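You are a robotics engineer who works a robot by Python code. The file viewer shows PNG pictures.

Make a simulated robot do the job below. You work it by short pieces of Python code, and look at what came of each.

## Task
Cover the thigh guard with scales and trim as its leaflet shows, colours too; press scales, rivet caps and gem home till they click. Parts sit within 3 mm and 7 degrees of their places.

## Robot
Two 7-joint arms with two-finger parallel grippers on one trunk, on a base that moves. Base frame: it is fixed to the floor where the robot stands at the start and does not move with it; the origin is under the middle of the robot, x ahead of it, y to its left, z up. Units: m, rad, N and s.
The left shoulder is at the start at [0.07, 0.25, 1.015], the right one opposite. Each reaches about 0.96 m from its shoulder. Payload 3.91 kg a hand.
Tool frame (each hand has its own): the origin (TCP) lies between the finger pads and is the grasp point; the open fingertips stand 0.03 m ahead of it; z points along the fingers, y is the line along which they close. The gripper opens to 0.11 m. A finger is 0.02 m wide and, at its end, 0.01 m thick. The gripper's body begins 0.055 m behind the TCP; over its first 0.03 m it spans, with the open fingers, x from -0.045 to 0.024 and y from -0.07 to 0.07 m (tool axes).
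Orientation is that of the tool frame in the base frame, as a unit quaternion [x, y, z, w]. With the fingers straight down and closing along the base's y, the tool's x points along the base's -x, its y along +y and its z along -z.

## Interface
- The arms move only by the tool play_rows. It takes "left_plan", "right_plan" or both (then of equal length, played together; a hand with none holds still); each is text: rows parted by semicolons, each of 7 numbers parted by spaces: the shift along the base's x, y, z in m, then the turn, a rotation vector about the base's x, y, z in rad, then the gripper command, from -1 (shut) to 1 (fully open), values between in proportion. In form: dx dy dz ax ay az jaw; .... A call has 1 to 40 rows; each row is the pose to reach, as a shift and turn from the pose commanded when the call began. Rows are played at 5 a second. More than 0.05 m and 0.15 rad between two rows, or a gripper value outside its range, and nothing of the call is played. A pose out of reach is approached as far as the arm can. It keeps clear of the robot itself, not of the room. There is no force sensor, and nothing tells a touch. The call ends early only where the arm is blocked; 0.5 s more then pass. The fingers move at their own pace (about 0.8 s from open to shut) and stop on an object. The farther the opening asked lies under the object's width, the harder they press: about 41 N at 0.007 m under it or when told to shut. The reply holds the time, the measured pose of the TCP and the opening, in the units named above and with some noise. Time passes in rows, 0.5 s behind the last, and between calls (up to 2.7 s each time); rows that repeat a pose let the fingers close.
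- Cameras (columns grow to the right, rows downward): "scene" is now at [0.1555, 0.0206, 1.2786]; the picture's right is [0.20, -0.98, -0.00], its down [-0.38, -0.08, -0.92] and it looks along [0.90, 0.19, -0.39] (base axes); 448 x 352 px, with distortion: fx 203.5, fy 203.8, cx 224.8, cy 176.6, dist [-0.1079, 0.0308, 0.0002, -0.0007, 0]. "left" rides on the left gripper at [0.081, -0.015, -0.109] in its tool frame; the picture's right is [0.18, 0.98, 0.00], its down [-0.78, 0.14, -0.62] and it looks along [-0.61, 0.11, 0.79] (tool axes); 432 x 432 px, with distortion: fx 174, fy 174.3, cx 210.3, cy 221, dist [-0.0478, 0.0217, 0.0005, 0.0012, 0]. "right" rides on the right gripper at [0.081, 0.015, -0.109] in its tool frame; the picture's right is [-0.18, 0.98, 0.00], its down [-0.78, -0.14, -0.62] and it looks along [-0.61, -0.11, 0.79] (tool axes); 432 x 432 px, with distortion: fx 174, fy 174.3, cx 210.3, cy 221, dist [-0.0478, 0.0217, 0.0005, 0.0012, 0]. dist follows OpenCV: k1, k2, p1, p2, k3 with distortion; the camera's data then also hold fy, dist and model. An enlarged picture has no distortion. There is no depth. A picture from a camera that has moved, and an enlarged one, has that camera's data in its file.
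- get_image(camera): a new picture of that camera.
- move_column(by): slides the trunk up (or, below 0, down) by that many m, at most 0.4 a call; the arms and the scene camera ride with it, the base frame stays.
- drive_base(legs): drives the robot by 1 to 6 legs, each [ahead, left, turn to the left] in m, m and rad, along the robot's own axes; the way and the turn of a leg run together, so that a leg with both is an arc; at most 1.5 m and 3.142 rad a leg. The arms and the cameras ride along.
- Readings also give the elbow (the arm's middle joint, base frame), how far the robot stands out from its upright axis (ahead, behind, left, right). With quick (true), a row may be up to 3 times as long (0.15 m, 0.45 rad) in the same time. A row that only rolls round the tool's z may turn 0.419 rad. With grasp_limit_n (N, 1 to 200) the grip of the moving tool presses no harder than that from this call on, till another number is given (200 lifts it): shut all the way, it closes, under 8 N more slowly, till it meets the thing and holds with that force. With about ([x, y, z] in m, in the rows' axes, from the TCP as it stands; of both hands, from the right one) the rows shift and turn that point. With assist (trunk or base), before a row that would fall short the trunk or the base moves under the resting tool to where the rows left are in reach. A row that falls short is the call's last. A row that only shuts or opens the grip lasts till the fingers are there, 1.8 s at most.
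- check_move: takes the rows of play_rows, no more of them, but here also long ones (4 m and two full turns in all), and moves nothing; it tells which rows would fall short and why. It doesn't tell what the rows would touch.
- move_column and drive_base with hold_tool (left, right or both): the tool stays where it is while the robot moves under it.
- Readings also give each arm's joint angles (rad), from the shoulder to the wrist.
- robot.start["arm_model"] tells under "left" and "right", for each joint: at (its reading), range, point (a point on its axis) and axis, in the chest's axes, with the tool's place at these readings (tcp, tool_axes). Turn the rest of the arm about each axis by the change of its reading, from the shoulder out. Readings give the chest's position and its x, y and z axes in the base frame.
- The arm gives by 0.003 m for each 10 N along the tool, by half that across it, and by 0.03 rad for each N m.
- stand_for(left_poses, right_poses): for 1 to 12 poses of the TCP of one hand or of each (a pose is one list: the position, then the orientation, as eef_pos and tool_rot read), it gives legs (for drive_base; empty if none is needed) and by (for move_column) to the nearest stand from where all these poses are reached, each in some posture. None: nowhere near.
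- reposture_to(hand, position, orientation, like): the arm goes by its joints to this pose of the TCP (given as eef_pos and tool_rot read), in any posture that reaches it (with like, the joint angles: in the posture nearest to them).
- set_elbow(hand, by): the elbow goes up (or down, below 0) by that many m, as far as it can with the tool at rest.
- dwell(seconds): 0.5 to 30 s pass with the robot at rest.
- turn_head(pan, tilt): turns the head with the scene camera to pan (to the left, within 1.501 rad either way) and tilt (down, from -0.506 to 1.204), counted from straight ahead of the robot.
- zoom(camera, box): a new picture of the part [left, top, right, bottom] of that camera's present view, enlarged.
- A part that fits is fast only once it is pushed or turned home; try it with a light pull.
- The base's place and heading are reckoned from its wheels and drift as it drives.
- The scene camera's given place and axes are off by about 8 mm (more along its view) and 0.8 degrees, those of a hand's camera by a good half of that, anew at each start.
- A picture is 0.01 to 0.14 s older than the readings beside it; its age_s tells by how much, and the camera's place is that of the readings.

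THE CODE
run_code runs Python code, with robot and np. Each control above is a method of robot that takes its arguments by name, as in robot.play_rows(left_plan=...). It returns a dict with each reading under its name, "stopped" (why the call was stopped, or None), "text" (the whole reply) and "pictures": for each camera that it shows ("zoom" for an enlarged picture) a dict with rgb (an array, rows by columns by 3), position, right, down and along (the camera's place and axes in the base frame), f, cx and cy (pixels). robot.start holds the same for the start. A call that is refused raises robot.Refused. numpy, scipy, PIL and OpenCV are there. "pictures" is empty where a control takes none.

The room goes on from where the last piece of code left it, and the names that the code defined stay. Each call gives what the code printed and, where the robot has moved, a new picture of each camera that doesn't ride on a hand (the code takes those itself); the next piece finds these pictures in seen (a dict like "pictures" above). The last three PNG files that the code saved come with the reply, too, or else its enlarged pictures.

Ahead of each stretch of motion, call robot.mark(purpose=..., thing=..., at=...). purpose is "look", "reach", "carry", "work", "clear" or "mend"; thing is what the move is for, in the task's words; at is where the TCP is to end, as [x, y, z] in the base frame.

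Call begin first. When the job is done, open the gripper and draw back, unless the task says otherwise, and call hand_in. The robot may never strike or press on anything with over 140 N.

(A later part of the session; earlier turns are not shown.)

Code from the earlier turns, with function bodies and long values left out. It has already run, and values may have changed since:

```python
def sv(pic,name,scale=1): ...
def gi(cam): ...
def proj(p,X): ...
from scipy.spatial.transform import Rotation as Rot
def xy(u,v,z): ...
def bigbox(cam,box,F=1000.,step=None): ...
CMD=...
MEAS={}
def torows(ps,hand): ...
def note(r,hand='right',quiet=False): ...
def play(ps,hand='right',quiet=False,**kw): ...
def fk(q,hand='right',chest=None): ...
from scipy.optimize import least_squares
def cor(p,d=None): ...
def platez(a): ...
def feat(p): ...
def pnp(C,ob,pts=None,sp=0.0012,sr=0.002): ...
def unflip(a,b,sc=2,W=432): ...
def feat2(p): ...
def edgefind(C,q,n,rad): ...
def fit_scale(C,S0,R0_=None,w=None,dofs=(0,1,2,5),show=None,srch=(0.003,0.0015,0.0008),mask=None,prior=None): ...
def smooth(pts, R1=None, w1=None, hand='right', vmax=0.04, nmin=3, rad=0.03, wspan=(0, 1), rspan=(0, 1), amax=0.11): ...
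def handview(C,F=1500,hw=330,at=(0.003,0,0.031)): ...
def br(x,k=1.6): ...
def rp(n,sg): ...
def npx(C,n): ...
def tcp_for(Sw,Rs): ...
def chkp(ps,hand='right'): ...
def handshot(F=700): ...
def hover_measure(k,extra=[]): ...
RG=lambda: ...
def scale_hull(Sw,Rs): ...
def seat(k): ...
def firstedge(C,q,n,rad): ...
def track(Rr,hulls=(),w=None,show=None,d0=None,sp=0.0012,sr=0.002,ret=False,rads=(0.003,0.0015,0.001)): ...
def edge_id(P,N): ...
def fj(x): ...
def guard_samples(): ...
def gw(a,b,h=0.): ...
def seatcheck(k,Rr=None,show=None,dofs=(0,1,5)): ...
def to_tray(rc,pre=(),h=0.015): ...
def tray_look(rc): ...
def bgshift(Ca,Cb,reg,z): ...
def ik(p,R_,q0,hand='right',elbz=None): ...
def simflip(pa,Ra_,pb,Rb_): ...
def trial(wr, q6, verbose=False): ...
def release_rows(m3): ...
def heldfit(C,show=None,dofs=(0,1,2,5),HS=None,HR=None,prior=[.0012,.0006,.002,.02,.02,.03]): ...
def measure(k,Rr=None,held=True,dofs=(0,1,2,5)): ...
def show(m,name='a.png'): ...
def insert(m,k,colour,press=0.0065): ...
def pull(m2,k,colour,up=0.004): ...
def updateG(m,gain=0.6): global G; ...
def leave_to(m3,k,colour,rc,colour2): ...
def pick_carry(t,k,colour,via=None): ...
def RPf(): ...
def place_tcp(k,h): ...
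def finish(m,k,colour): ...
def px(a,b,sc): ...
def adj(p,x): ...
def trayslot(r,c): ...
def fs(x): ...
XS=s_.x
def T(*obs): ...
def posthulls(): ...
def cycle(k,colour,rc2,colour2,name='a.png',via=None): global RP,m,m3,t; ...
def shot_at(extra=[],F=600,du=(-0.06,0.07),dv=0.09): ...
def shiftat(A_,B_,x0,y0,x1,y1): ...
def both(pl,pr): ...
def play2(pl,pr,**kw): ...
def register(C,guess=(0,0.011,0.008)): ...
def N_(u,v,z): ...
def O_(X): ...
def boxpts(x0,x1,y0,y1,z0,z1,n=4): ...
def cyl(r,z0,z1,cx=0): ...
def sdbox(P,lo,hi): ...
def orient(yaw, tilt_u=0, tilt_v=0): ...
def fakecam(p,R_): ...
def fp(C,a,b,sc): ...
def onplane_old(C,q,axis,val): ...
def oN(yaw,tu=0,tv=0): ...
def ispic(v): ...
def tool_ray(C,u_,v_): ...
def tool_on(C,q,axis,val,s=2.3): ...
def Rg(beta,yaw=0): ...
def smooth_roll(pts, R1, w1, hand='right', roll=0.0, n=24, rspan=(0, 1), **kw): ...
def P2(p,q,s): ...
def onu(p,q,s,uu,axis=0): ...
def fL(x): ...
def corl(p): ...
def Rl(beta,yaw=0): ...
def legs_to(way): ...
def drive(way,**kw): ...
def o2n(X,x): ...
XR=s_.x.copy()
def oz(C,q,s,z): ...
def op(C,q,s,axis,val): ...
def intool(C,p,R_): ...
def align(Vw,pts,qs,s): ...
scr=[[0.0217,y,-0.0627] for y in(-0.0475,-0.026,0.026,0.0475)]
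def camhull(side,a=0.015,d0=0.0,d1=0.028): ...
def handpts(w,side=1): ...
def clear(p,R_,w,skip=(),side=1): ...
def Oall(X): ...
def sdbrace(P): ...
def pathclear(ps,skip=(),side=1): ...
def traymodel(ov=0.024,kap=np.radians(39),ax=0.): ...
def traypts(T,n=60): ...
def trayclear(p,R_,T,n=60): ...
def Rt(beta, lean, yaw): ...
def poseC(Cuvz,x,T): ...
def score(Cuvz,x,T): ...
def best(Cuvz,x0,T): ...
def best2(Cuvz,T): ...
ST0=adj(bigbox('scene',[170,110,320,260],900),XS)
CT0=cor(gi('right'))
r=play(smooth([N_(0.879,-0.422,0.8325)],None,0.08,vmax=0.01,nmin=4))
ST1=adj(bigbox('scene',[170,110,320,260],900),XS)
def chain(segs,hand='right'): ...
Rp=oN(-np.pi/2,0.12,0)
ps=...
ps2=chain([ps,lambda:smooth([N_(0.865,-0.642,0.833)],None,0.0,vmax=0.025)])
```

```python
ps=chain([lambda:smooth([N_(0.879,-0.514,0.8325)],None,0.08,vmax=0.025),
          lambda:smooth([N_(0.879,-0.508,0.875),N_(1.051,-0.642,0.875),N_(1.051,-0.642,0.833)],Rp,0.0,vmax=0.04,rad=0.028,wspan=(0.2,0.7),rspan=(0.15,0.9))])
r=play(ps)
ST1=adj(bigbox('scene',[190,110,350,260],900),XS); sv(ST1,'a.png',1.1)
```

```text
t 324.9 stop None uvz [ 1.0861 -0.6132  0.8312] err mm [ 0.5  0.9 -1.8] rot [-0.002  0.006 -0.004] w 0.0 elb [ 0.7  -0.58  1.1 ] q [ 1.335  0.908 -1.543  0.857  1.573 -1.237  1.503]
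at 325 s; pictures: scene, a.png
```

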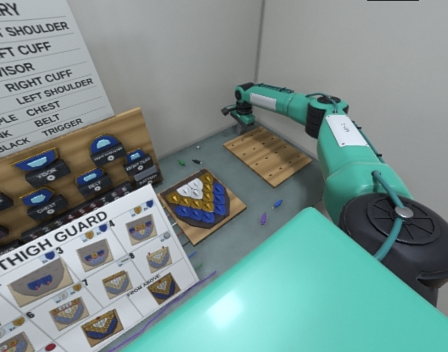

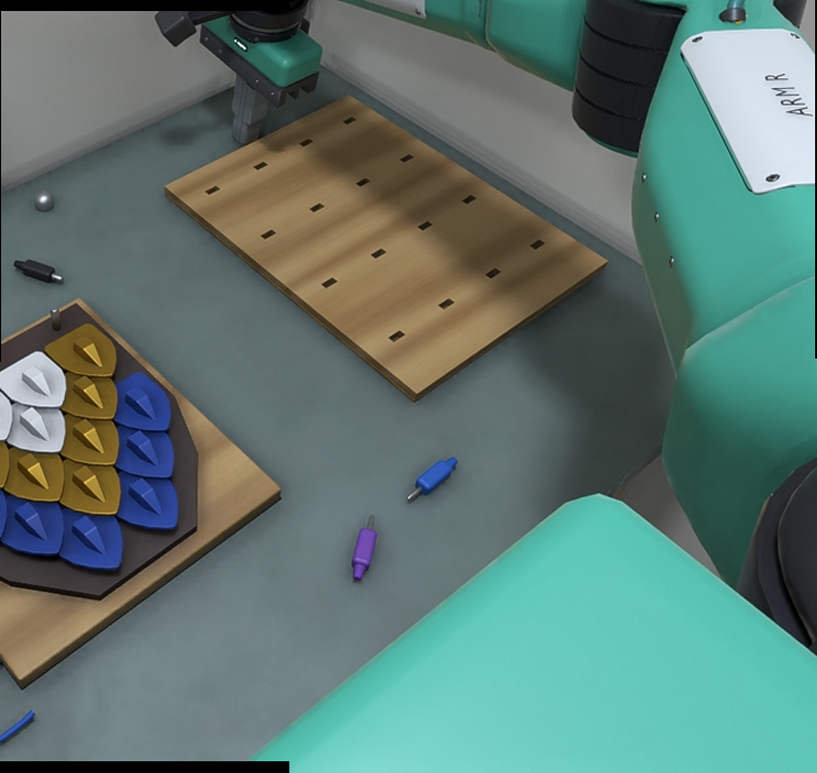

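```python
for nm,q,z in [('BL',(165,188),0.811),('BR',(350,96),0.811),('FR',(607,263),0.811),('FL',(416,394),0.811),('blue end',(456,461),0.803),('edge',(640,475),0.798),('edge',(620,487),0.798)]: print(nm,oz(ST1,q,1.1,z))
robot.mark(purpose='work',thing='empty scale tray, slid to overhang the table',at=list(N_(0.865,-0.642,0.834)))
r=play(smooth([N_(0.866,-0.642,0.8345)],None,0.0,vmax=0.026))
ST1=adj(bigbox('scene',[210,130,370,280],900),XS); sv(ST1,'a.png',1.1)
CT0=cor(gi('right')); sv(CT0,'b.png',2); print(O_(CT0['tp']))
```

```text
BL [ 1.029  -0.5243  0.811 ]
BR [ 1.0295 -0.7614  0.811 ]
FR [ 0.7223 -0.7593  0.811 ]
FL [ 0.7245 -0.5244  0.811 ]
blue end [ 0.6681 -0.5069  0.803 ]
edge [ 0.5804 -0.6054  0.798 ]
edge [ 0.5831 -0.5852  0.798 ]
t 327.7 stop None uvz [ 0.9005 -0.6225  0.8338] err mm [-0.3 -1.9 -0.7] rot [-0.003  0.003 -0.003] w 0.0 elb [ 0.53 -0.67  1.14] q [ 1.264  1.414 -1.573  1.588  1.492 -1.148  1.749]
[ 0.8659 -0.6448  0.8341]
at 328 s; pictures: scene, a.png, b.png
```

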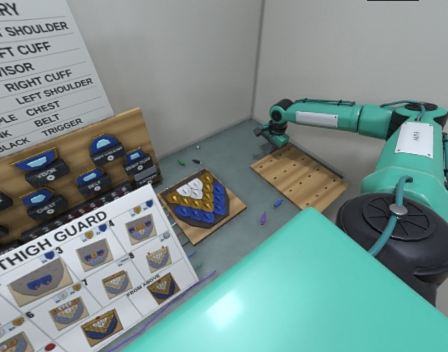

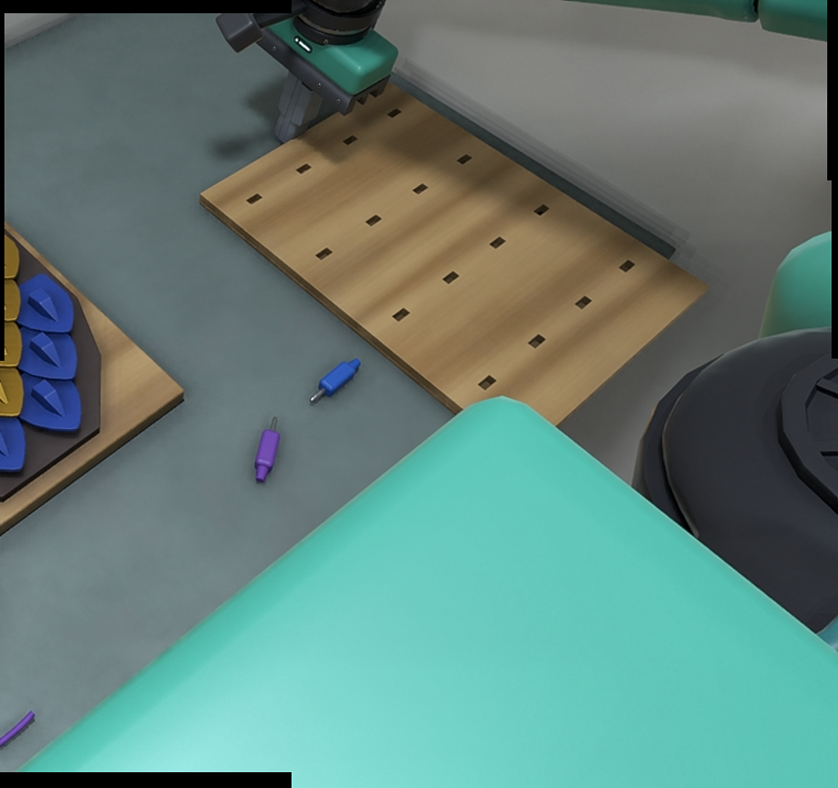

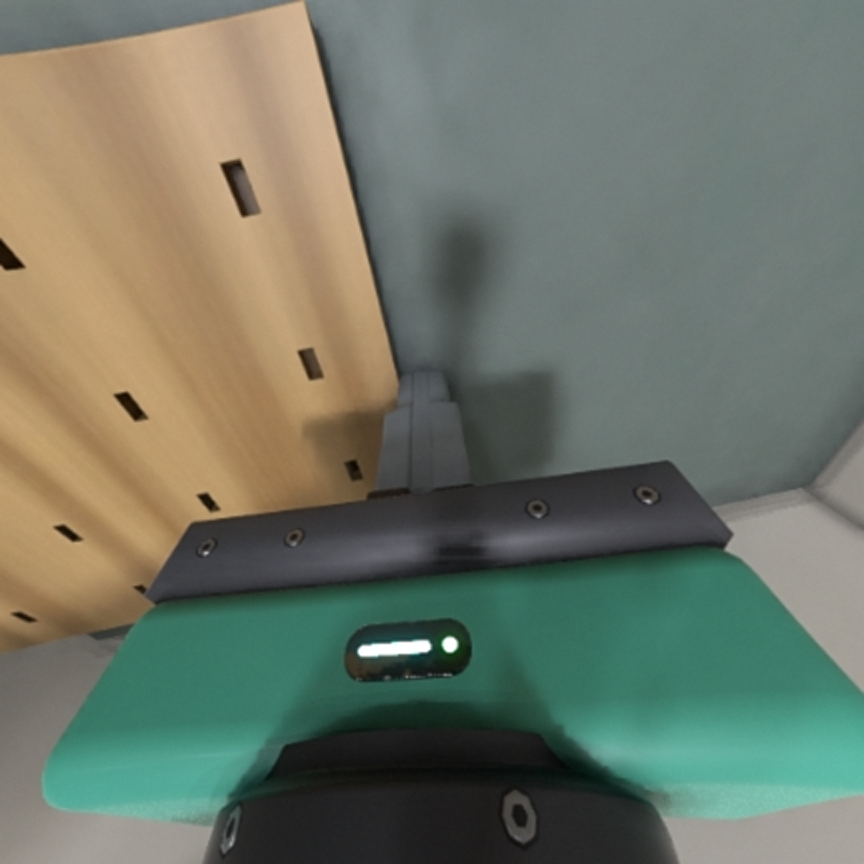

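```python
for nm,q,z in [('BL',(201,195),0.811),('FR',(710,289),0.811),('table corner',(672,258),0.798),('left edge',(458,405),0.811),('front edge',(557,424),0.811)]: print(nm,oz(ST1,q,1.1,z))
print(oz(CT0,(304,2),2,0.811))
def Rax(z,x):
    Rz=Rot.from_rotvec([0,0,XR[2]]); z=Rz.apply(xy(*z)); x=Rz.apply(xy(*x)); z=z/np.linalg.norm(z); x=x-z*(x@z); x/=np.linalg.norm(x)
    return Rot.from_matrix(np.c_[x,np.cross(z,x),z])
kap=np.radians(32); Rk=Rax((np.cos(kap),-np.sin(kap),0),(np.sin(kap),np.cos(kap),0))
ch0=(np.array(MEAS['r']['chest position']),np.array(MEAS['r']['chest axes']).T)
def ik2(p,R_,q0,dz=0,hand='right'):
    q,e=ik(p-[0,0,dz],R_,q0,hand); return q,e,O_(fk(q,hand)[2][3])+[0,0,dz]
for dz in(0,0.12):
    q=MEAS['right']['q'].copy()
    ps=smooth([N_(0.87,-0.64,0.92),N_(0.55,-0.50,0.90),N_(0.50,-0.493,0.8045)],Rk,0.04,vmax=0.045,rad=0.07,rspan=(0.1,0.85))
    for i,(p,R_,w) in enumerate(ps):
        q,e,el=ik2(p,R_,q,dz)
        if i%4==3 or i==len(ps)-1: print(dz,i,np.round(q,2),round(e,3),np.round(el,2))
print(pathclear(ps)); print(robot.check_move(right_plan=torows(ps,'right'))['text'])
```

```text
BL [ 0.8561 -0.5272  0.811 ]
FR [ 0.5467 -0.7627  0.811 ]
table corner [ 0.5835 -0.7845  0.798 ]
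left edge [ 0.6    -0.5273  0.811 ]
front edge [ 0.5493 -0.5677  0.811 ]
[ 0.8595 -0.5287  0.811 ]
0 3 [ 1.3   1.42 -1.55  1.6   1.5  -1.21  1.75] 0.0 [ 0.49 -0.68  1.14]
0 7 [ 1.34  1.59 -1.52  1.87  1.36 -1.13  1.95] 0.0 [ 0.42 -0.69  1.16]
0 11 [ 1.34  1.89 -1.74  2.31  0.71 -0.82  2.53] 0.0 [ 0.3  -0.67  1.18]
0 15 [ 1.97  2.57 -2.46  2.51 -0.03 -0.56  2.49] 0.112 [ 0.12 -0.51  1.02]
0 19 [ 1.68  2.57 -2.57  2.51 -0.71 -0.46  3.  ] 0.561 [ 0.09 -0.51  1.11]
0 23 [ 1.53  2.57 -2.57  2.51 -0.55 -0.41  3.  ] 0.743 [ 0.08 -0.51  1.16]
0 27 [ 1.5   2.57 -2.57  2.49 -0.48 -0.36  3.  ] 0.812 [ 0.08 -0.51  1.17]
0.12 3 [ 1.13  1.31 -1.63  1.46  1.48 -0.96  1.74] 0.0 [ 0.52 -0.67  1.23]
0.12 7 [ 1.15  1.5  -1.62  1.77  1.24 -0.85  2.03] 0.0 [ 0.45 -0.69  1.26]
0.12 11 [ 1.14  1.7  -1.9   2.16  0.21 -0.68  3.  ] 0.0 [ 0.38 -0.69  1.29]
0.12 15 [ 1.71  2.12 -2.57  2.34 -0.23 -0.61  3.  ] 0.311 [ 0.21 -0.63  1.24]
0.12 19 [ 1.71  2.57 -2.57  2.32 -0.   -0.13  2.54] 0.761 [ 0.09 -0.51  1.22]
0.12 23 [ 1.68  2.57 -2.57  2.22  1.45 -0.17  1.11] 1.1 [ 0.09 -0.51  1.23]
0.12 27 [ 1.7   2.57 -2.57  2.17  1.58 -0.26  0.97] 1.213 [ 0.09 -0.51  1.22]
(('finger/table', 0.0073831958598946645), 0)
right hand would fall short: row 15, 16, 17, 18, 19, 20, 21, 22, 23, 24, 25, 26, 27, 28 (row 15: joint 4 at its end (1 is at the shoulder); short by 0.011 m and 0.035 rad; another posture of the arm reaches the last pose; with assist the robot looks for a place from which the rows are in reach)
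at 328 s; pictures: scene
```

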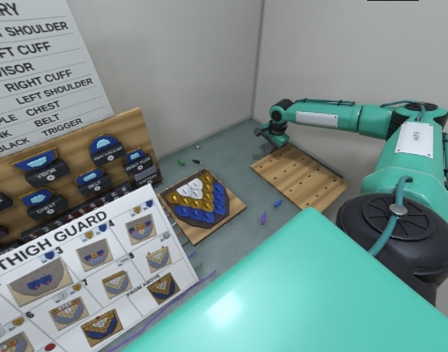

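```python
def Rpick(side,kap=np.radians(32)): return Rax((np.cos(kap),-np.sin(kap),0),side*np.array((np.sin(kap),np.cos(kap),0)))
def slerp(R0,R1,t): return Rot.from_rotvec((R1*R0.inv()).as_rotvec()*t)*R0
def testrows(poses,hand='right'):
    return robot.check_move(**{hand+'_plan':torows(poses,hand)})['text']
for side in(1,-1):
  for du,dz in[(0.2,0),(0.3,0),(0.3,0.1),(0.38,0)]:
    sh=xy(du,0,-dz); Rk=Rpick(side); Rh=Rg(85)*Rot.from_rotvec([0,0,0 if side>0 else np.pi])
    R0=CMD['right']['R']; Rmid=R0 if side>0 else oN(0.3,0.3,0)
    poses=[(N_(0.87,-0.62,0.94-dz),slerp(R0,Rmid,0.5),0.04),(N_(0.87,-0.60,0.96-dz),Rmid,0.04)]
    poses+=[(N_(0.52,-0.5,0.90)+sh,slerp(Rmid,Rk,0.6),0.04),(N_(0.50,-0.493,0.8045)+sh,Rk,0.04),(N_(0.547,-0.522,0.8045)+sh,Rk,0.04)]
    poses+=[(N_(0.56,-0.52,0.98)+sh,slerp(Rk,Rh,0.3),0.04),(N_(0.62,-0.52,1.14)+sh,slerp(Rk,Rh,0.65),0.04),(N_(0.70,-0.5,1.22)+sh,Rh,0.04)]
    print(side,du,dz,testrows(poses)[:260])
```

```text
1 0.2 0 right hand would fall short: row 3, 4, 5, 6, 7 (row 3: joint 4, 7 at its end (1 is at the shoulder); short by 0.01 m and 0.052 rad; another posture of the arm reaches the last pose; with assist the robot looks for a place from which the rows are in reach)
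1 0.3 0 every row is in reach
1 0.3 0.1 right hand would fall short: row 4 (row 4: the arm would meet the robot's body; short by 0.013 m and 0.087 rad; another posture of the arm reaches the last pose; with assist the robot looks for a place from which the rows are in reach)
1 0.38 0 every row is in reach
-1 0.2 0 right hand would fall short: row 3, 4, 6, 7 (row 3: joint 4 at its end (1 is at the shoulder); short by 0.022 m and 0.105 rad; another posture of the arm reaches the last pose; with assist the robot looks for a place from which the rows are in reach)
-1 0.3 0 every row is in reach
-1 0.3 0.1 every row is in reach
-1 0.38 0 every row is in reach
at 328 s; pictures: scene
```

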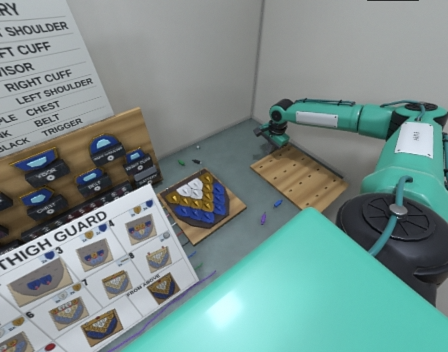

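```python
T1=traymodel(ov=0.023,kap=np.radians(32))
def liftpath(p0,R0,T,Aend,n=26,el1=np.pi/2):
    # raise the gripped corner; the far corner rests on the table and slides in, then lifts off
    A0=p0+R0.apply(T['A']); d0=R0.apply(T['C']-T['A']); Ld=np.linalg.norm(d0); ax=np.cross([0,0,1.],d0); ax/=np.linalg.norm(ax)
    pe=R0.apply(T['D']-T['A']); pe-=d0*(pe@d0)/Ld**2; tv=N_(0,1,0)-N_(0,0,0); yaw=np.arctan2(np.cross(pe,tv)[2],pe@tv); out=[]
    for t in np.arange(1,n+1)/n:
        e=0.5*(3*t*t-2*t**3)+0.5*np.sin(t*np.pi/2)**2; el=el1*e
        R_=Rot.from_rotvec([0,0,yaw*np.clip((e-0.35)/0.65,0,1)**1.3])*Rot.from_rotvec(ax*el)*R0
        dz=-0.007*min(e/0.05,1)*np.clip((0.6-e)/0.4,0,1)+(Aend[2]-A0[2]-Ld*np.sin(el1))*np.clip((e-0.6)/0.4,0,1)**1.5
        A=A0+(Aend-A0)*[1,1,0]*e**1.5+[0,0,Ld*np.sin(el)+dz]
        out.append((A-R_.apply(T['A']),R_,0.0))
    return out
Rk=Rpick(1); pk=N_(0.549,-0.527,0.8045)-Rk.apply(T1['A'])
lp=liftpath(pk,Rk,T1,N_(0.64,-0.50,1.222))
for p,R_,w in lp[::4]+[lp[-1]]: print(np.round(O_(p),3),{k:np.round(O_(p+R_.apply(T1[k])),3) for k in 'BCD'})
print(max((lp[i+1][1]*lp[i][1].inv()).magnitude() for i in range(len(lp)-1)),max(np.linalg.norm(lp[i+1][0]-lp[i][0]) for i in range(len(lp)-1)))
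gp=[poseC(C_,x_,T1) for C_,x_ in [((1.09,-0.40,0.90),(80,0.08,0)),((1.092,-0.06,0.801),(70,0.1,-0.11)),((1.092,0.1,0.801),(48,0.145,-0.08)),((1.092,0.201,0.966),(21,0.03,0.06)),((1.092,0.268,0.984),(14,0.02,0.058))]]
for du,dv in[(0.33,0.04),(0.36,0.04),(0.39,0.04)]:
    sh=xy(du,-dv,0); R0=CMD['right']['R']
    poses=[(N_(0.88,-0.60,0.95),slerp(R0,Rk,0.25),0.04),(N_(0.51,-0.51,0.88)+sh,slerp(R0,Rk,0.7),0.04),(pk-Rk.apply([0,0,0.05])+sh,Rk,0.04),(pk+sh,Rk,0.04)]
    poses+=[(p+sh,R_,w) for p,R_,w in lp[3::4]+[lp[-1]]]+[(p+xy(0,-dv,0),R_,0.) for p,R_ in gp]
    print(du,dv,testrows(poses)[:260])
```

```text
[ 0.543 -0.523  0.806] {'B': array([ 0.549, -0.763,  0.805]), 'C': array([ 0.856, -0.763,  0.804]), 'D': array([ 0.856, -0.527,  0.805])}
[ 0.546 -0.523  0.855] {'B': array([ 0.55 , -0.761,  0.833]), 'C': array([ 0.855, -0.76 ,  0.797]), 'D': array([ 0.857, -0.525,  0.818])}
[ 0.556 -0.52   0.962] {'B': array([ 0.552, -0.751,  0.9  ]), 'C': array([ 0.841, -0.738,  0.799]), 'D': array([ 0.852, -0.51 ,  0.858])}
[ 0.577 -0.515  1.081] {'B': array([ 0.568, -0.73 ,  0.975]), 'C': array([ 0.813, -0.662,  0.803]), 'D': array([ 0.826, -0.45 ,  0.904])}
[ 0.603 -0.51   1.169] {'B': array([ 0.601, -0.707,  1.031]), 'C': array([ 0.757, -0.562,  0.81 ]), 'D': array([ 0.762, -0.366,  0.941])}
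[ 0.627 -0.504  1.215] {'B': array([ 0.626, -0.692,  1.066]), 'C': array([ 0.683, -0.51 ,  0.825]), 'D': array([ 0.685, -0.322,  0.967])}
[ 0.639 -0.501  1.229] {'B': array([ 0.639, -0.687,  1.078]), 'C': array([ 0.642, -0.5  ,  0.834]), 'D': array([ 0.642, -0.313,  0.978])}
[ 0.64  -0.501  1.229] {'B': array([ 0.64 , -0.687,  1.078]), 'C': array([ 0.64 , -0.5  ,  0.835]), 'D': array([ 0.64 , -0.313,  0.979])}
0.10730434635623895 0.031211260965592163
0.33 0.04 every row is in reach
0.36 0.04 every row is in reach
0.39 0.04 every row is in reach
at 328 s; pictures: scene
```

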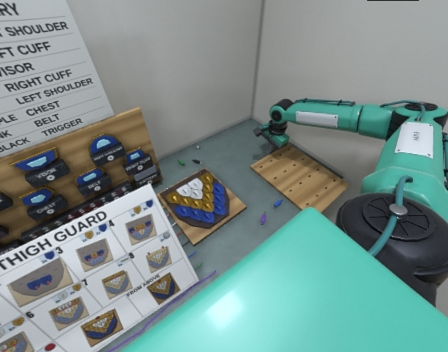

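```python
R0=CMD['right']['R']
ps=smooth([N_(0.876,-0.64,0.88),N_(0.87,-0.56,0.94)],slerp(R0,Rk,0.4),0.04,vmax=0.04,rad=0.04,rspan=(0.1,1),wspan=(0.4,1))
print(len(ps),pathclear(ps))
robot.mark(purpose='reach',thing='empty scale tray, by its overhanging corner',at=list(pk))
r=play(ps)
r=robot.turn_head(pan=-0.6,tilt=0.62); note(r,quiet=True)
BASE_GAP2=np.array(r['robot x, y, heading'])
tb=N_(0.351-0.36,0.0,0)
r=drive([(tb[0],tb[1],0.3+XR[2])])
SP=adj(bigbox('scene',[150,130,310,270],1100),XS); sv(SP,'a.png',1.1)
```

```text
10 (('finger/table', 0.009465075582810067), 0)
t 330.0 stop None uvz [ 0.9004 -0.5384  0.9405] err mm [-1.4  0.1  0.5] rot [-0.003  0.002 -0.005] w 0.0401 elb [ 0.46 -0.68  1.16] q [ 1.272  1.569 -1.489  2.119  0.815 -0.998  2.55 ]
[[-0.36   0.037  0.015]]
stop None base [-0.0076 -0.006   0.    ] 0.34
right cmd-meas [-1.7  0.   1.1] [ 0.005 -0.006  0.001]
left cmd-meas [-0.4  1.9  0.8] [-0.004 -0.     0.003]
at 334 s; pictures: scene, a.png
```

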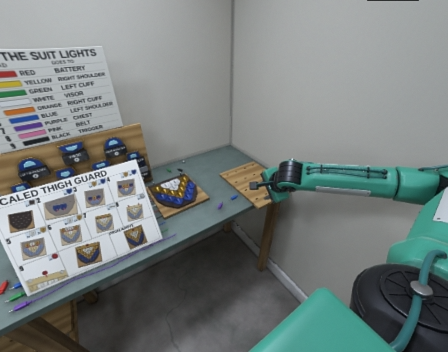

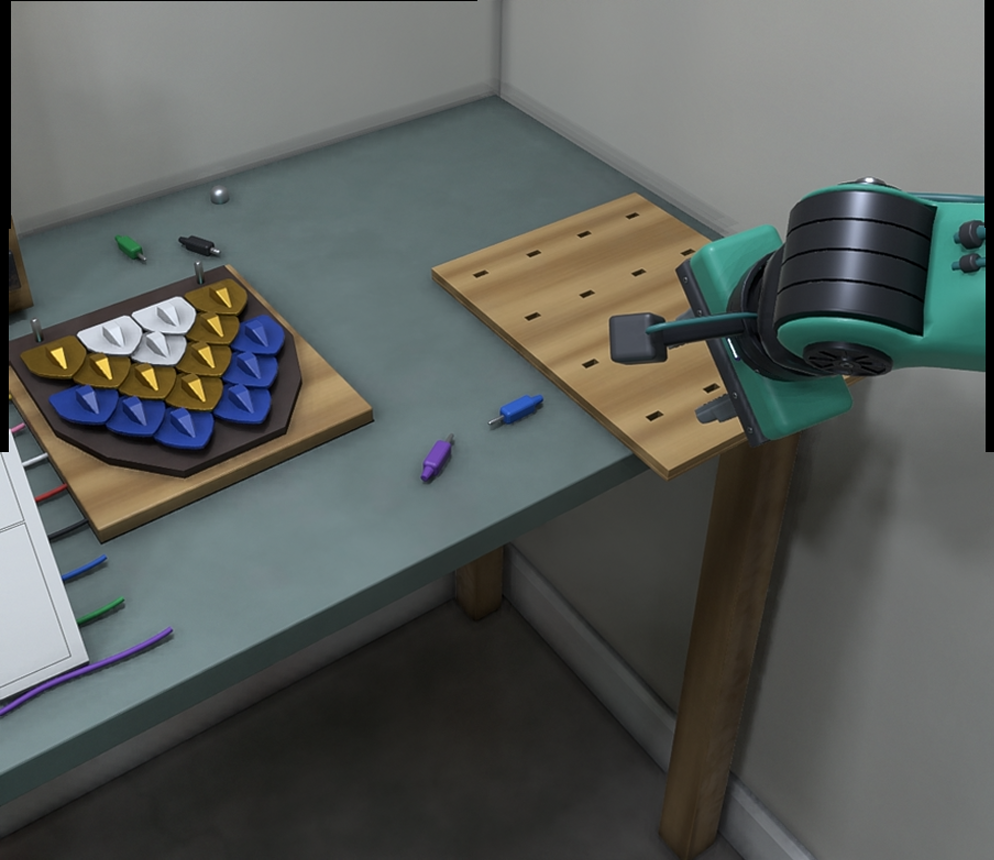

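```python
LM=dict(cap1=(1.0868,-0.4314,0.806),green=(1.0494,-0.3244,0.803),black=(1.0169,-0.3781,0.803),bluetip=(0.666,-0.4555,0.803),blueend=(0.668,-0.5075,0.803),purptip=(0.672,-0.4252,0.803),purpend=(0.6445,-0.3836,0.803),corner=(1.129,-0.7964,0.798),foot=(1.0154,-0.2237,0.798),gFR=(0.723,-0.3859,0.811),gBR=(0.9604,-0.3816,0.811))
def reg_lm(C,s,obs,zw=0.002):
    X=np.array([xy(*(LM[k] if isinstance(k,str) else k)) for k in obs]); q=(np.array(list(obs.values()))+.5)/s-.5
    s_=least_squares(lambda x:np.r_[(proj(C,o2n(X,x)+[0,0,x[3]])-q).ravel(),x[3]/zw],XR.copy(),x_scale=1e-3,loss='soft_l1'); print(s_.x,np.round(s_.fun,1)); return s_.x
XR=reg_lm(SP,1.1,dict(cap1=(219,194),green=(131,248),black=(199,246),bluetip=(490,424),blueend=(543,398),purptip=(451,435),purpend=(426,481),corner=(497,95),foot=(33,303),gFR=(373,411),gBR=(231,265)))
for nm,q,z in [('BL',(432,270),0.811),('BR',(637,193),0.811),('FL',(668,471),0.811),('table edge',(632,455),0.798),('table edge',(10,760),0.798)]: print(nm,oz(SP,q,1.1,z+XR[3]))
CP=cor(bigbox('right',[40,20,400,270],450)); sv(CP,'b.png',1.1)
```

```text
[ 0.0293  0.0229  0.0388 -0.0045] [ 0.3 -0.2 -1.  -0.9  0.2 -0.7  0.2  1.   0.4  0.6  1.3  0.8 -0.2 -1.4  0.1 -0.9  1.   2.1 -1.5 -1.1 -2.1  0.4 -2.2]
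BL [ 0.8543 -0.5269  0.8065]
BR [ 0.8549 -0.7663  0.8065]
FL [ 0.5483 -0.5264  0.8065]
table edge [ 0.5852 -0.5264  0.7935]
table edge [ 0.5915 -0.0696  0.7935]
at 334 s; pictures: b.png
```

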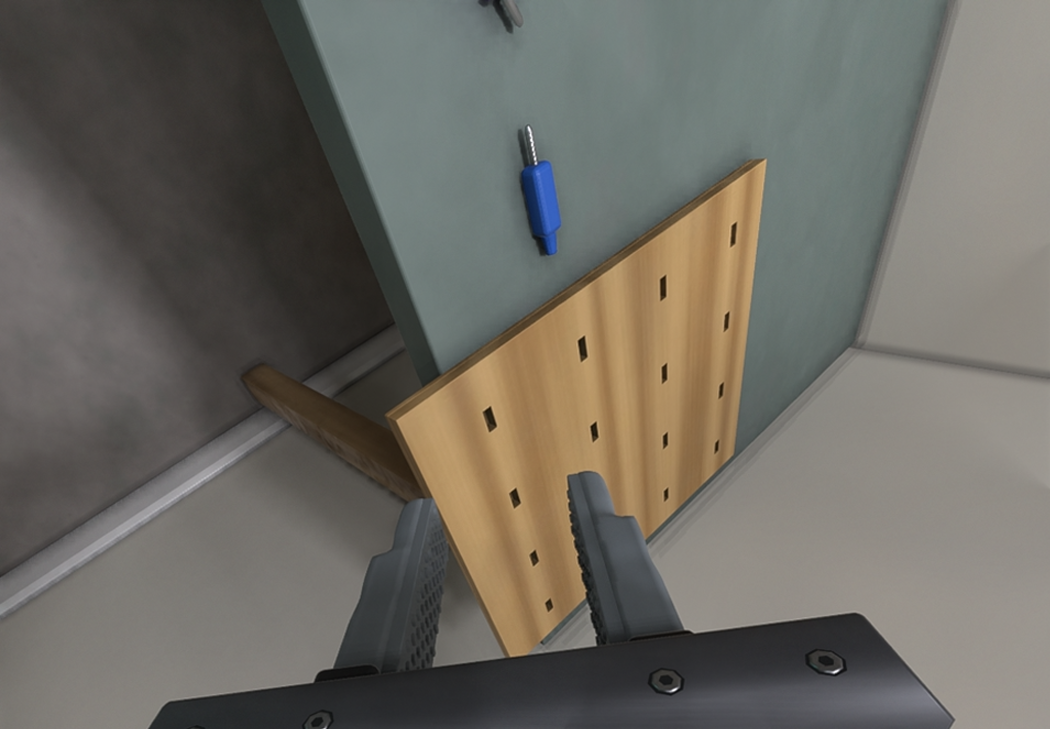

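```python
sl={(0,0):(490,419),(0,1):(515,497),(0,2):(534,557),(0,3):(549,605),(1,0):(582,349),(1,1):(594,431),(2,0):(663,287),(2,1):(664,372),(2,2):(665,440),(2,3):(666,494),(3,0):(733,234),(3,1):(727,321),(3,2):(721,390),(3,3):(717,446)}
Xs_=np.array([[r_*0.076,-c_*0.058,0] for r_,c_ in sl]); qs=(np.array(list(sl.values()))+.5)/1.1-.5
def tw(x,X): return np.array([N_(*P) for P in Rot.from_rotvec([0,0,x[3]]).apply(np.atleast_2d(X))+x[:3]])
s_=least_squares(lambda x:(proj(CP,tw(x,Xs_))-qs).ravel(),[0.6,-0.556,0.811,0],x_scale=1e-3); xt=s_.x; print(xt,np.abs(s_.fun).mean())
cs_={nm:oz(CP,q,1.1,xt[2]) for nm,q in [('FL',(395,419)),('BL',(767,160)),('BR',(735,454)),('front',(508,657))]}; print(cs_)
print('thick',op(CP,(386,413),1.1,0,cs_['FL'][0]),op(CP,(386,413),1.1,1,cs_['FL'][1]),'table edge',oz(CP,(440,375),1.1,xt[2]-0.012),oz(CP,(301,1),1.1,xt[2]-0.012),'corner',oz(CP,(853,347),1.1,xt[2]-0.012),'blue',oz(CP,(528,126),1.1,xt[2]-0.007),oz(CP,(551,254),1.1,xt[2]-0.007))
print(O_(CP['tp']),O_(MEAS['right']['p']),O_(CMD['right']['p']))
```

```text
[ 0.5974 -0.5557  0.8119 -0.0048] 0.2637773299763018
{'FL': array([ 0.5475, -0.524 ,  0.8119]), 'BL': array([ 0.8589, -0.5279,  0.8119]), 'BR': array([ 0.8592, -0.7644,  0.8119]), 'front': array([ 0.5446, -0.7436,  0.8119])}
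thick [ 0.5475 -0.5228  0.8045] [ 0.5483 -0.524   0.8023] table edge [ 0.5847 -0.5253  0.7999] [ 0.5861 -0.3976  0.7999] corner [ 1.1301 -0.7984  0.7999] blue [ 0.6672 -0.4529  0.8049] [ 0.6679 -0.504   0.8049]
[ 0.5093 -0.5092  0.9395] [ 0.5088 -0.5069  0.9389] [ 0.5071 -0.5068  0.94  ]
at 334 s; pictures: none, as the robot has not moved
```

```python
XR[3]=0
TL,TS,TT=0.310,0.2365,0.011
T1=traymodel(ov=0.025,kap=np.radians(32))
Rk=Rot.from_rotvec([0,0,-0.008])*Rpick(1); pk=N_(0.5475,-0.524,0.8052)-Rk.apply(T1['A'])
pre=pk-Rk.apply([0,0,0.035])
ps=smooth([pre-Rk.apply([0,0,0.025])+[0,0,0.02],pre],Rk,0.04,vmax=0.035,rad=0.05,rspan=(0,0.85),amax=0.12)
print(len(ps),pathclear(ps)); print(testrows(ps+[(pk,Rk,0.04)]+liftpath(pk,Rk,T1,N_(0.64,-0.50,1.225))[1::2]))
```

```text
14 (('finger/table', 0.035570950305579274), 13)
every row is in reach
at 334 s; pictures: scene
```

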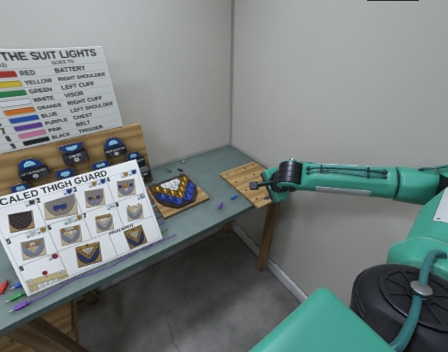

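```python
r=play(ps)
CP2=cor(bigbox('right',[110,20,330,270],600)); sv(CP2,'b.png',1.1)
SP2=adj(bigbox('scene',[215,160,295,240],1200),XS); sv(SP2,'a.png',1.8)
print(O_(CP2['tp']))
```

```text
t 340.4 stop None uvz [ 0.5452 -0.4932  0.806 ] err mm [-0.2 -0.6  0.8] rot [ 0.002  0.004 -0.007] w 0.0401 elb [ 0.03 -0.26  0.76] q [-0.129 -0.002  0.429  1.868 -0.668 -0.237  2.279]
[ 0.5121 -0.5055  0.8051]
at 340 s; pictures: scene, b.png, a.png
```

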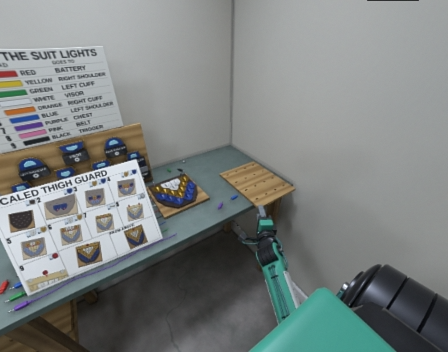

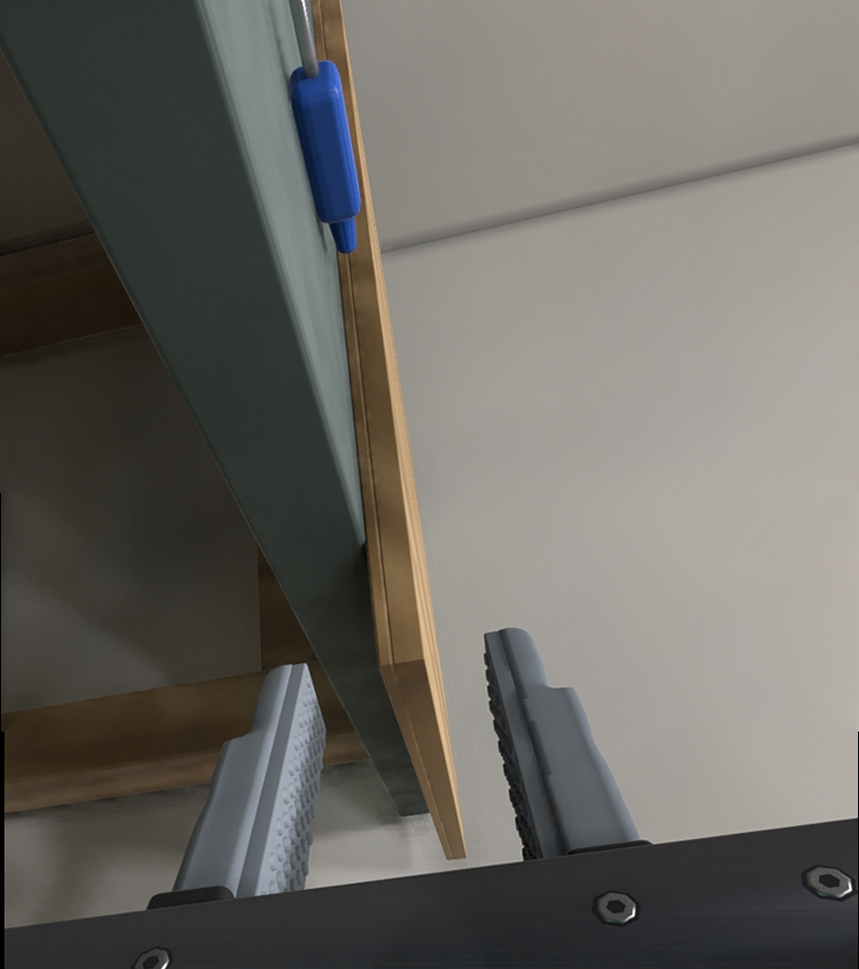

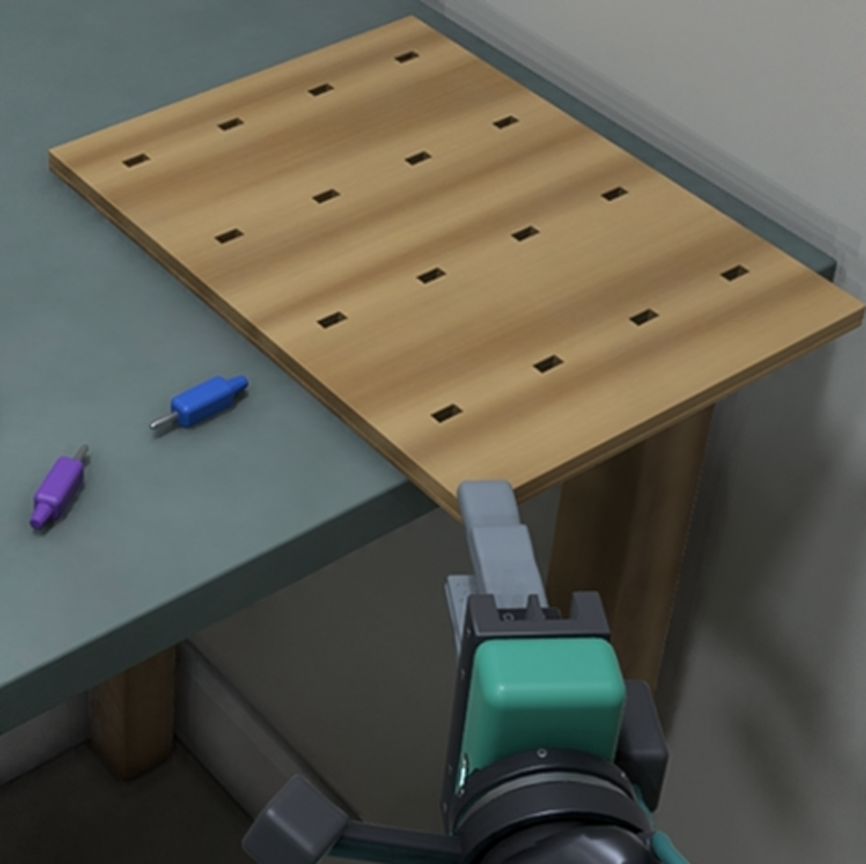

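```python
for zz in(0.037,0.040,0.043): print(tool_on(CP2,(423,659),2,zz,1.1),tool_on(CP2,(380,667),2,zz,1.1))
Aw=N_(0.5475,-0.524,0.811); print(CP2['tR'].inv().apply(Aw-CP2['tp']))
print('FR',tool_on(CP2,(465,858),0,-0.8*0.2365*1.06,1.1),tool_on(CP2,(447,860),0,-0.8*0.2365*1.06,1.1))
for nm,q in [('BL',(49,152)),('BR',(412,15)),('FR',(865,308))]: print(nm,oz(SP2,q,1.8,0.8065))
lp=liftpath(pk,Rk,T1,N_(0.64,-0.50,1.225))
sh=xy(0.36,0,0)
gp=[poseC(C_,x_,T1) for C_,x_ in [((1.09,-0.40,0.90),(80,0.08,0)),((1.092,-0.06,0.801),(70,0.1,-0.11)),((1.092,0.1,0.801),(48,0.145,-0.08)),((1.092,0.201,0.966),(21,0.03,0.06)),((1.092,0.268,0.984),(14,0.02,0.058))]]
print(testrows([(pk,Rk,0.04)]+lp[1::2]+[(p-sh,R_,0.) for p,R_ in gp]))
q=MEAS['right']['q'].copy()
for i,(p,R_,w) in enumerate(lp):
    q,e,el=ik2(p,R_,q)
    if i%3==2: print(i,np.round(q,2),round(e,3),np.round(el,2))
```

```text
[0.0021 0.006  0.037 ] [ 0.0019 -0.0049  0.037 ]
[0.0005 0.0059 0.04  ] [ 0.0003 -0.0052  0.04  ]
[-0.001   0.0057  0.043 ] [-0.0013 -0.0056  0.043 ]
[0.0037 0.006  0.0398]
FR [-0.2006  0.0051  0.1694] [-0.2006 -0.0056  0.1697]
BL [ 0.8558 -0.5283  0.8065]
BR [ 0.8573 -0.7673  0.8065]
FR [ 0.5464 -0.7644  0.8065]
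every row is in reach
2 [-0.07  0.13  0.36  1.83 -0.56 -0.38  2.26] 0.0 [ 0.04 -0.3   0.76]
5 [-0.04  0.3   0.28  1.98 -0.3  -0.76  2.17] 0.0 [ 0.05 -0.37  0.78]
8 [ 0.15  0.44  0.26  2.08 -0.02 -1.26  2.05] 0.0 [ 0.12 -0.42  0.81]
11 [ 0.5   0.54  0.23  2.02  0.22 -1.76  1.95] 0.0 [ 0.23 -0.45  0.87]
14 [ 0.84  0.76  0.02  1.78  0.63 -2.01  2.02] 0.0 [ 0.28 -0.52  0.98]
17 [ 1.27  0.95 -0.49  1.47  1.11 -2.01  2.05] 0.0 [ 0.28 -0.56  1.11]
20 [ 1.67  0.95 -1.02  1.18  1.42 -2.01  1.9 ] 0.0 [ 0.29 -0.56  1.2 ]
23 [ 1.89  0.88 -1.38  0.99  1.6  -2.01  1.75] 0.0 [ 0.3  -0.54  1.25]
at 340 s; pictures: scene
```

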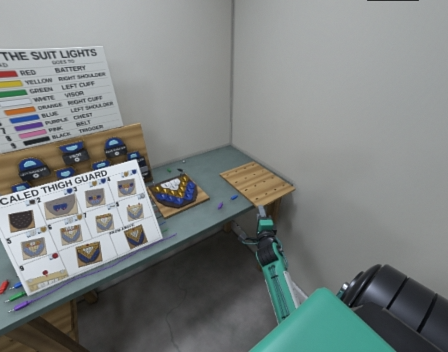

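```python
pk=CMD['right']['p']+Rk.apply([0.0003,0.0003,0.035])
ps=smooth([pk],Rk,0.026,vmax=0.015,nmin=4)+[(pk,Rk,0.0)]*2
r=play(ps,grasp_limit_n=200)
CP3=cor(bigbox('right',[110,20,330,270],600))
lp=liftpath(pk,Rk,T1,N_(0.64,-0.50,1.225),n=28)
robot.mark(purpose='carry',thing='empty scale tray, as a lever for the trim',at=list(lp[-1][0]))
r=play(lp[:6])
CP4=cor(bigbox('right',[110,20,330,270],600)); sv(np.hstack([CP3['rgb'],CP4['rgb']]),'b.png',0.8)
SP3=adj(bigbox('scene',[205,140,305,240],1200),XS); sv(SP3,'a.png',1.4)
```

```text
t 342.4 stop None uvz [ 0.5727 -0.5108  0.8072] err mm [-3.  -0.8  1.7] rot [ 0.002 -0.001 -0.005] w 0.012 elb [ 0.07 -0.28  0.76] q [-0.054  0.035  0.436  1.784 -0.651 -0.23   2.267]
t 344.1 stop None uvz [ 0.5788 -0.5095  0.8697] err mm [-0.5 -0.5  1.1] rot [-0.011 -0.005 -0.008] w 0.012 elb [ 0.07 -0.37  0.78] q [-0.065  0.274  0.286  1.965 -0.368 -0.691  2.208]
at 344 s; pictures: scene, b.png, a.png
```

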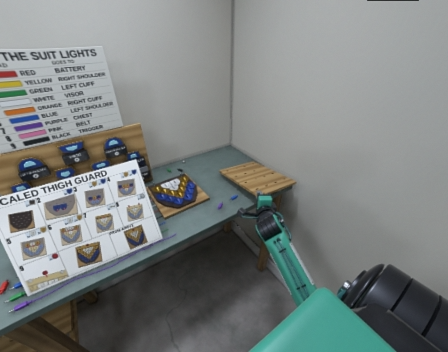

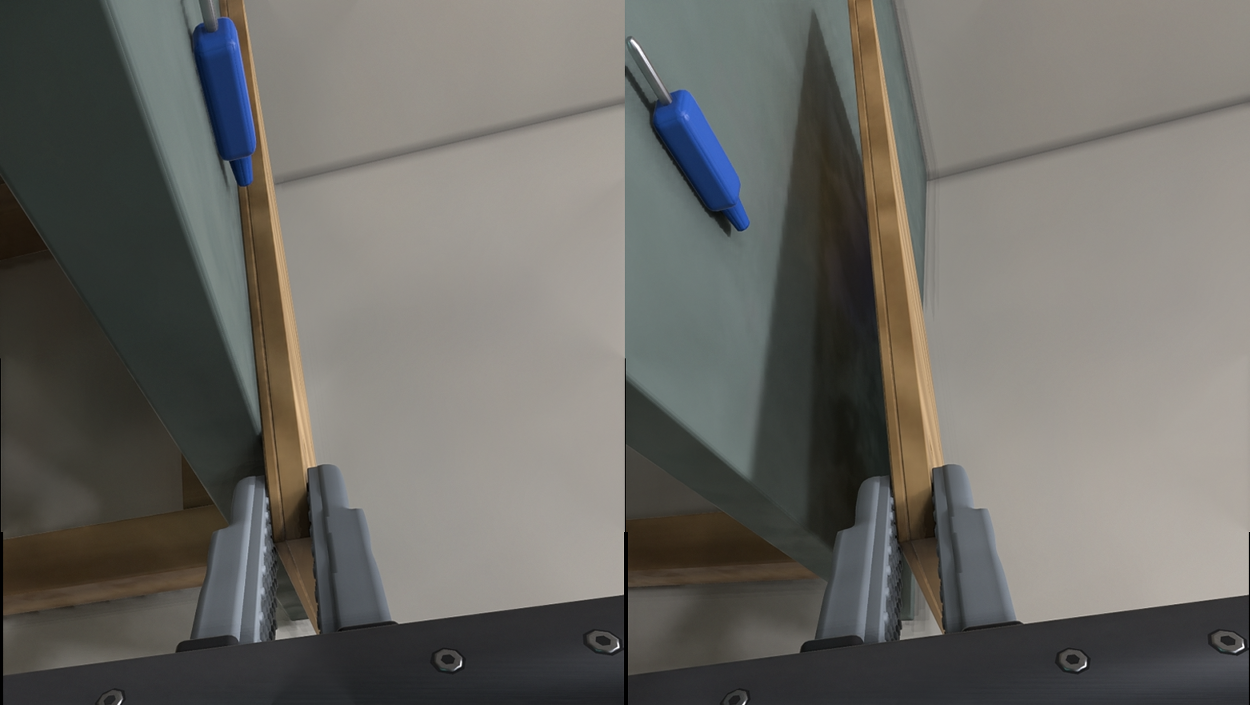

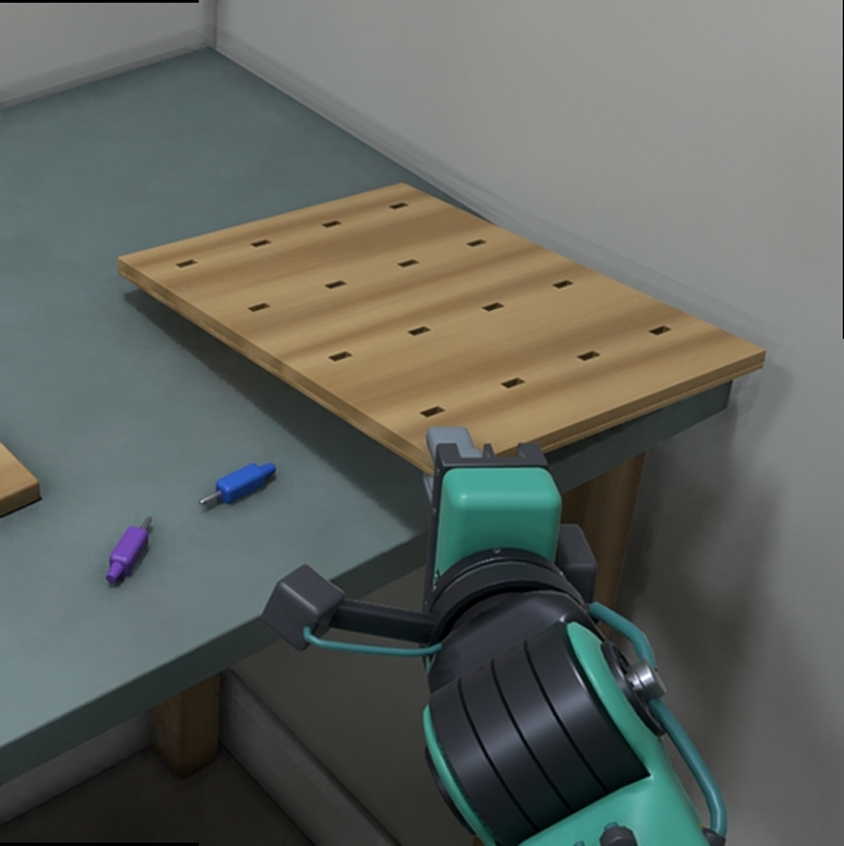

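```python
print(testrows(lp[6:]))
r=play(lp[6:])
CP5=cor(bigbox('right',[110,20,330,270],600)); sv(CP5,'b.png',0.9)
SP4=adj(bigbox('scene',[180,60,320,230],1000),XS); sv(SP4,'a.png',1.1)
```

```text
every row is in reach
t 349.2 stop None uvz [ 0.6736 -0.4853  1.2315] err mm [2.1 0.3 1.5] rot [-0.001 -0.001 -0.   ] w 0.0116 elb [ 0.34 -0.54  1.26] q [ 1.93   0.871 -1.445  0.984  1.642 -2.014  1.737]
at 349 s; pictures: scene, b.png, a.png
```

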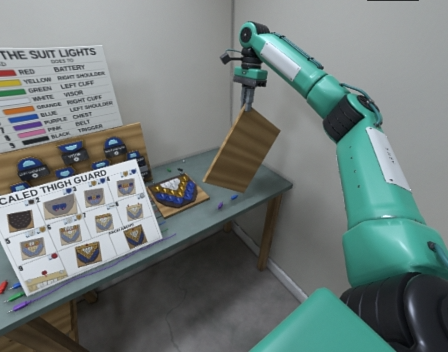

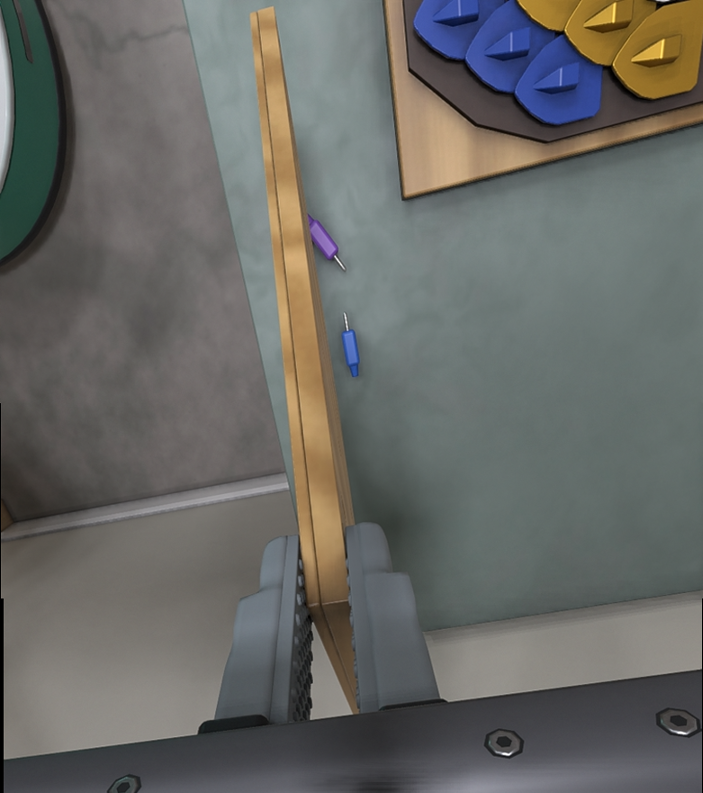

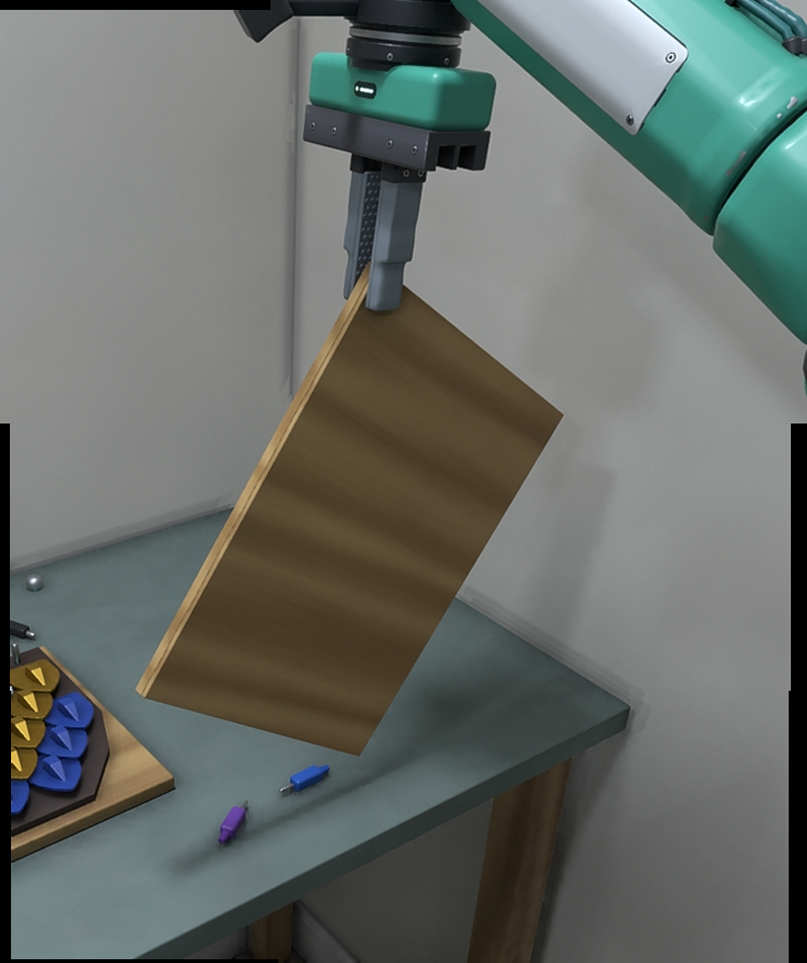

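```python
TT=0.012
def traymodel2(x):
    # x: Ax, Az, kappa, yoff, tilt about x, roll about z
    T=traymodel(0.03-x[1],x[2],x[0]); Rr_=Rot.from_rotvec([x[4],0,x[5]]); A=T['A'].copy()
    for k in 'ABCD': T[k]=A+[0,x[3],0]+Rr_.apply(T[k]-A)
    T['n']=Rr_.apply([0,1,0]); return T
H5=intool(CP5,CP5['tp'],CP5['tR']); V5=intool(SP4,MEAS['right']['p'],MEAS['right']['R'])
V5=align(V5,scr,[(414,150),(389,144),(334,130),(314,125)],1.1)
def cn(T,k,s): return T[k]+s*TT/2*T['n']
def res(x):
    T=traymodel2(x)
    a_=proj(H5,[cn(T,'D',-1),cn(T,'D',1),cn(T,'A',-1),cn(T,'A',1)])-((np.array([(250,13),(274,7),(308,606),(348,602)])+.5)/0.9-.5)
    b_=proj(V5,[cn(T,'D',-1),cn(T,'D',1),cn(T,'C',-1),cn(T,'B',-1)])-((np.array([(144,697),(136,689),(360,755),(564,414)])+.5)/1.1-.5)
    return np.r_[a_.ravel(),b_.ravel()/2]
s_=least_squares(res,[0,0.005,0.56,0,0,0],x_scale=1e-3); XT=s_.x; print(XT,np.degrees(XT[2]),np.round(s_.fun,1))
T2=traymodel2(XT); print({k:np.round(T2[k],4) for k in 'ABCD'})
```

```text
[-0.0022  0.006   0.0027] 2.636223224975936
[-0.0001  0.0073  0.5379 -0.0003  0.0133  0.018 ] 30.822094814953186 [-0.9  0.7  0.1  0.6 -3.   1.3  2.9 -1.6 -1.7 -1.6 -2.  -1.9 -1.3  1.  -0.1  1.5]
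{'A': array([-0.0001, -0.0003,  0.0073]), 'B': array([-0.2032, -0.0056,  0.1285]), 'C': array([-0.0443, -0.0062,  0.3947]), 'D': array([ 0.1587, -0.001 ,  0.2735])}
at 349 s; pictures: none, as the robot has not moved
```

```python
tb=N_(0.348,0.0,0)
robot.mark(purpose='carry',thing='empty scale tray, as a lever for the trim',at=list(N_(1.0,-0.5,1.23)))
r=drive([(tb[0],tb[1],0.3+XR[2])])
SQ=adj(bigbox('scene',[130,90,310,310],900),XS); sv(SQ,'a.png',1.0)
CQ=cor(bigbox('right',[90,5,400,270],500)); sv(CQ,'b.png',1.0)
```

```text
[[ 0.368 -0.005 -0.001]]
stop None base [0.3458 0.0027 0.    ] 0.347
right cmd-meas [ 1.6 -3.6 -2.3] [ 0.004 -0.     0.001]
left cmd-meas [ 1.3 -0.4 -1.2] [-0.005  0.007  0.004]
at 352 s; pictures: scene, a.png, b.png
```

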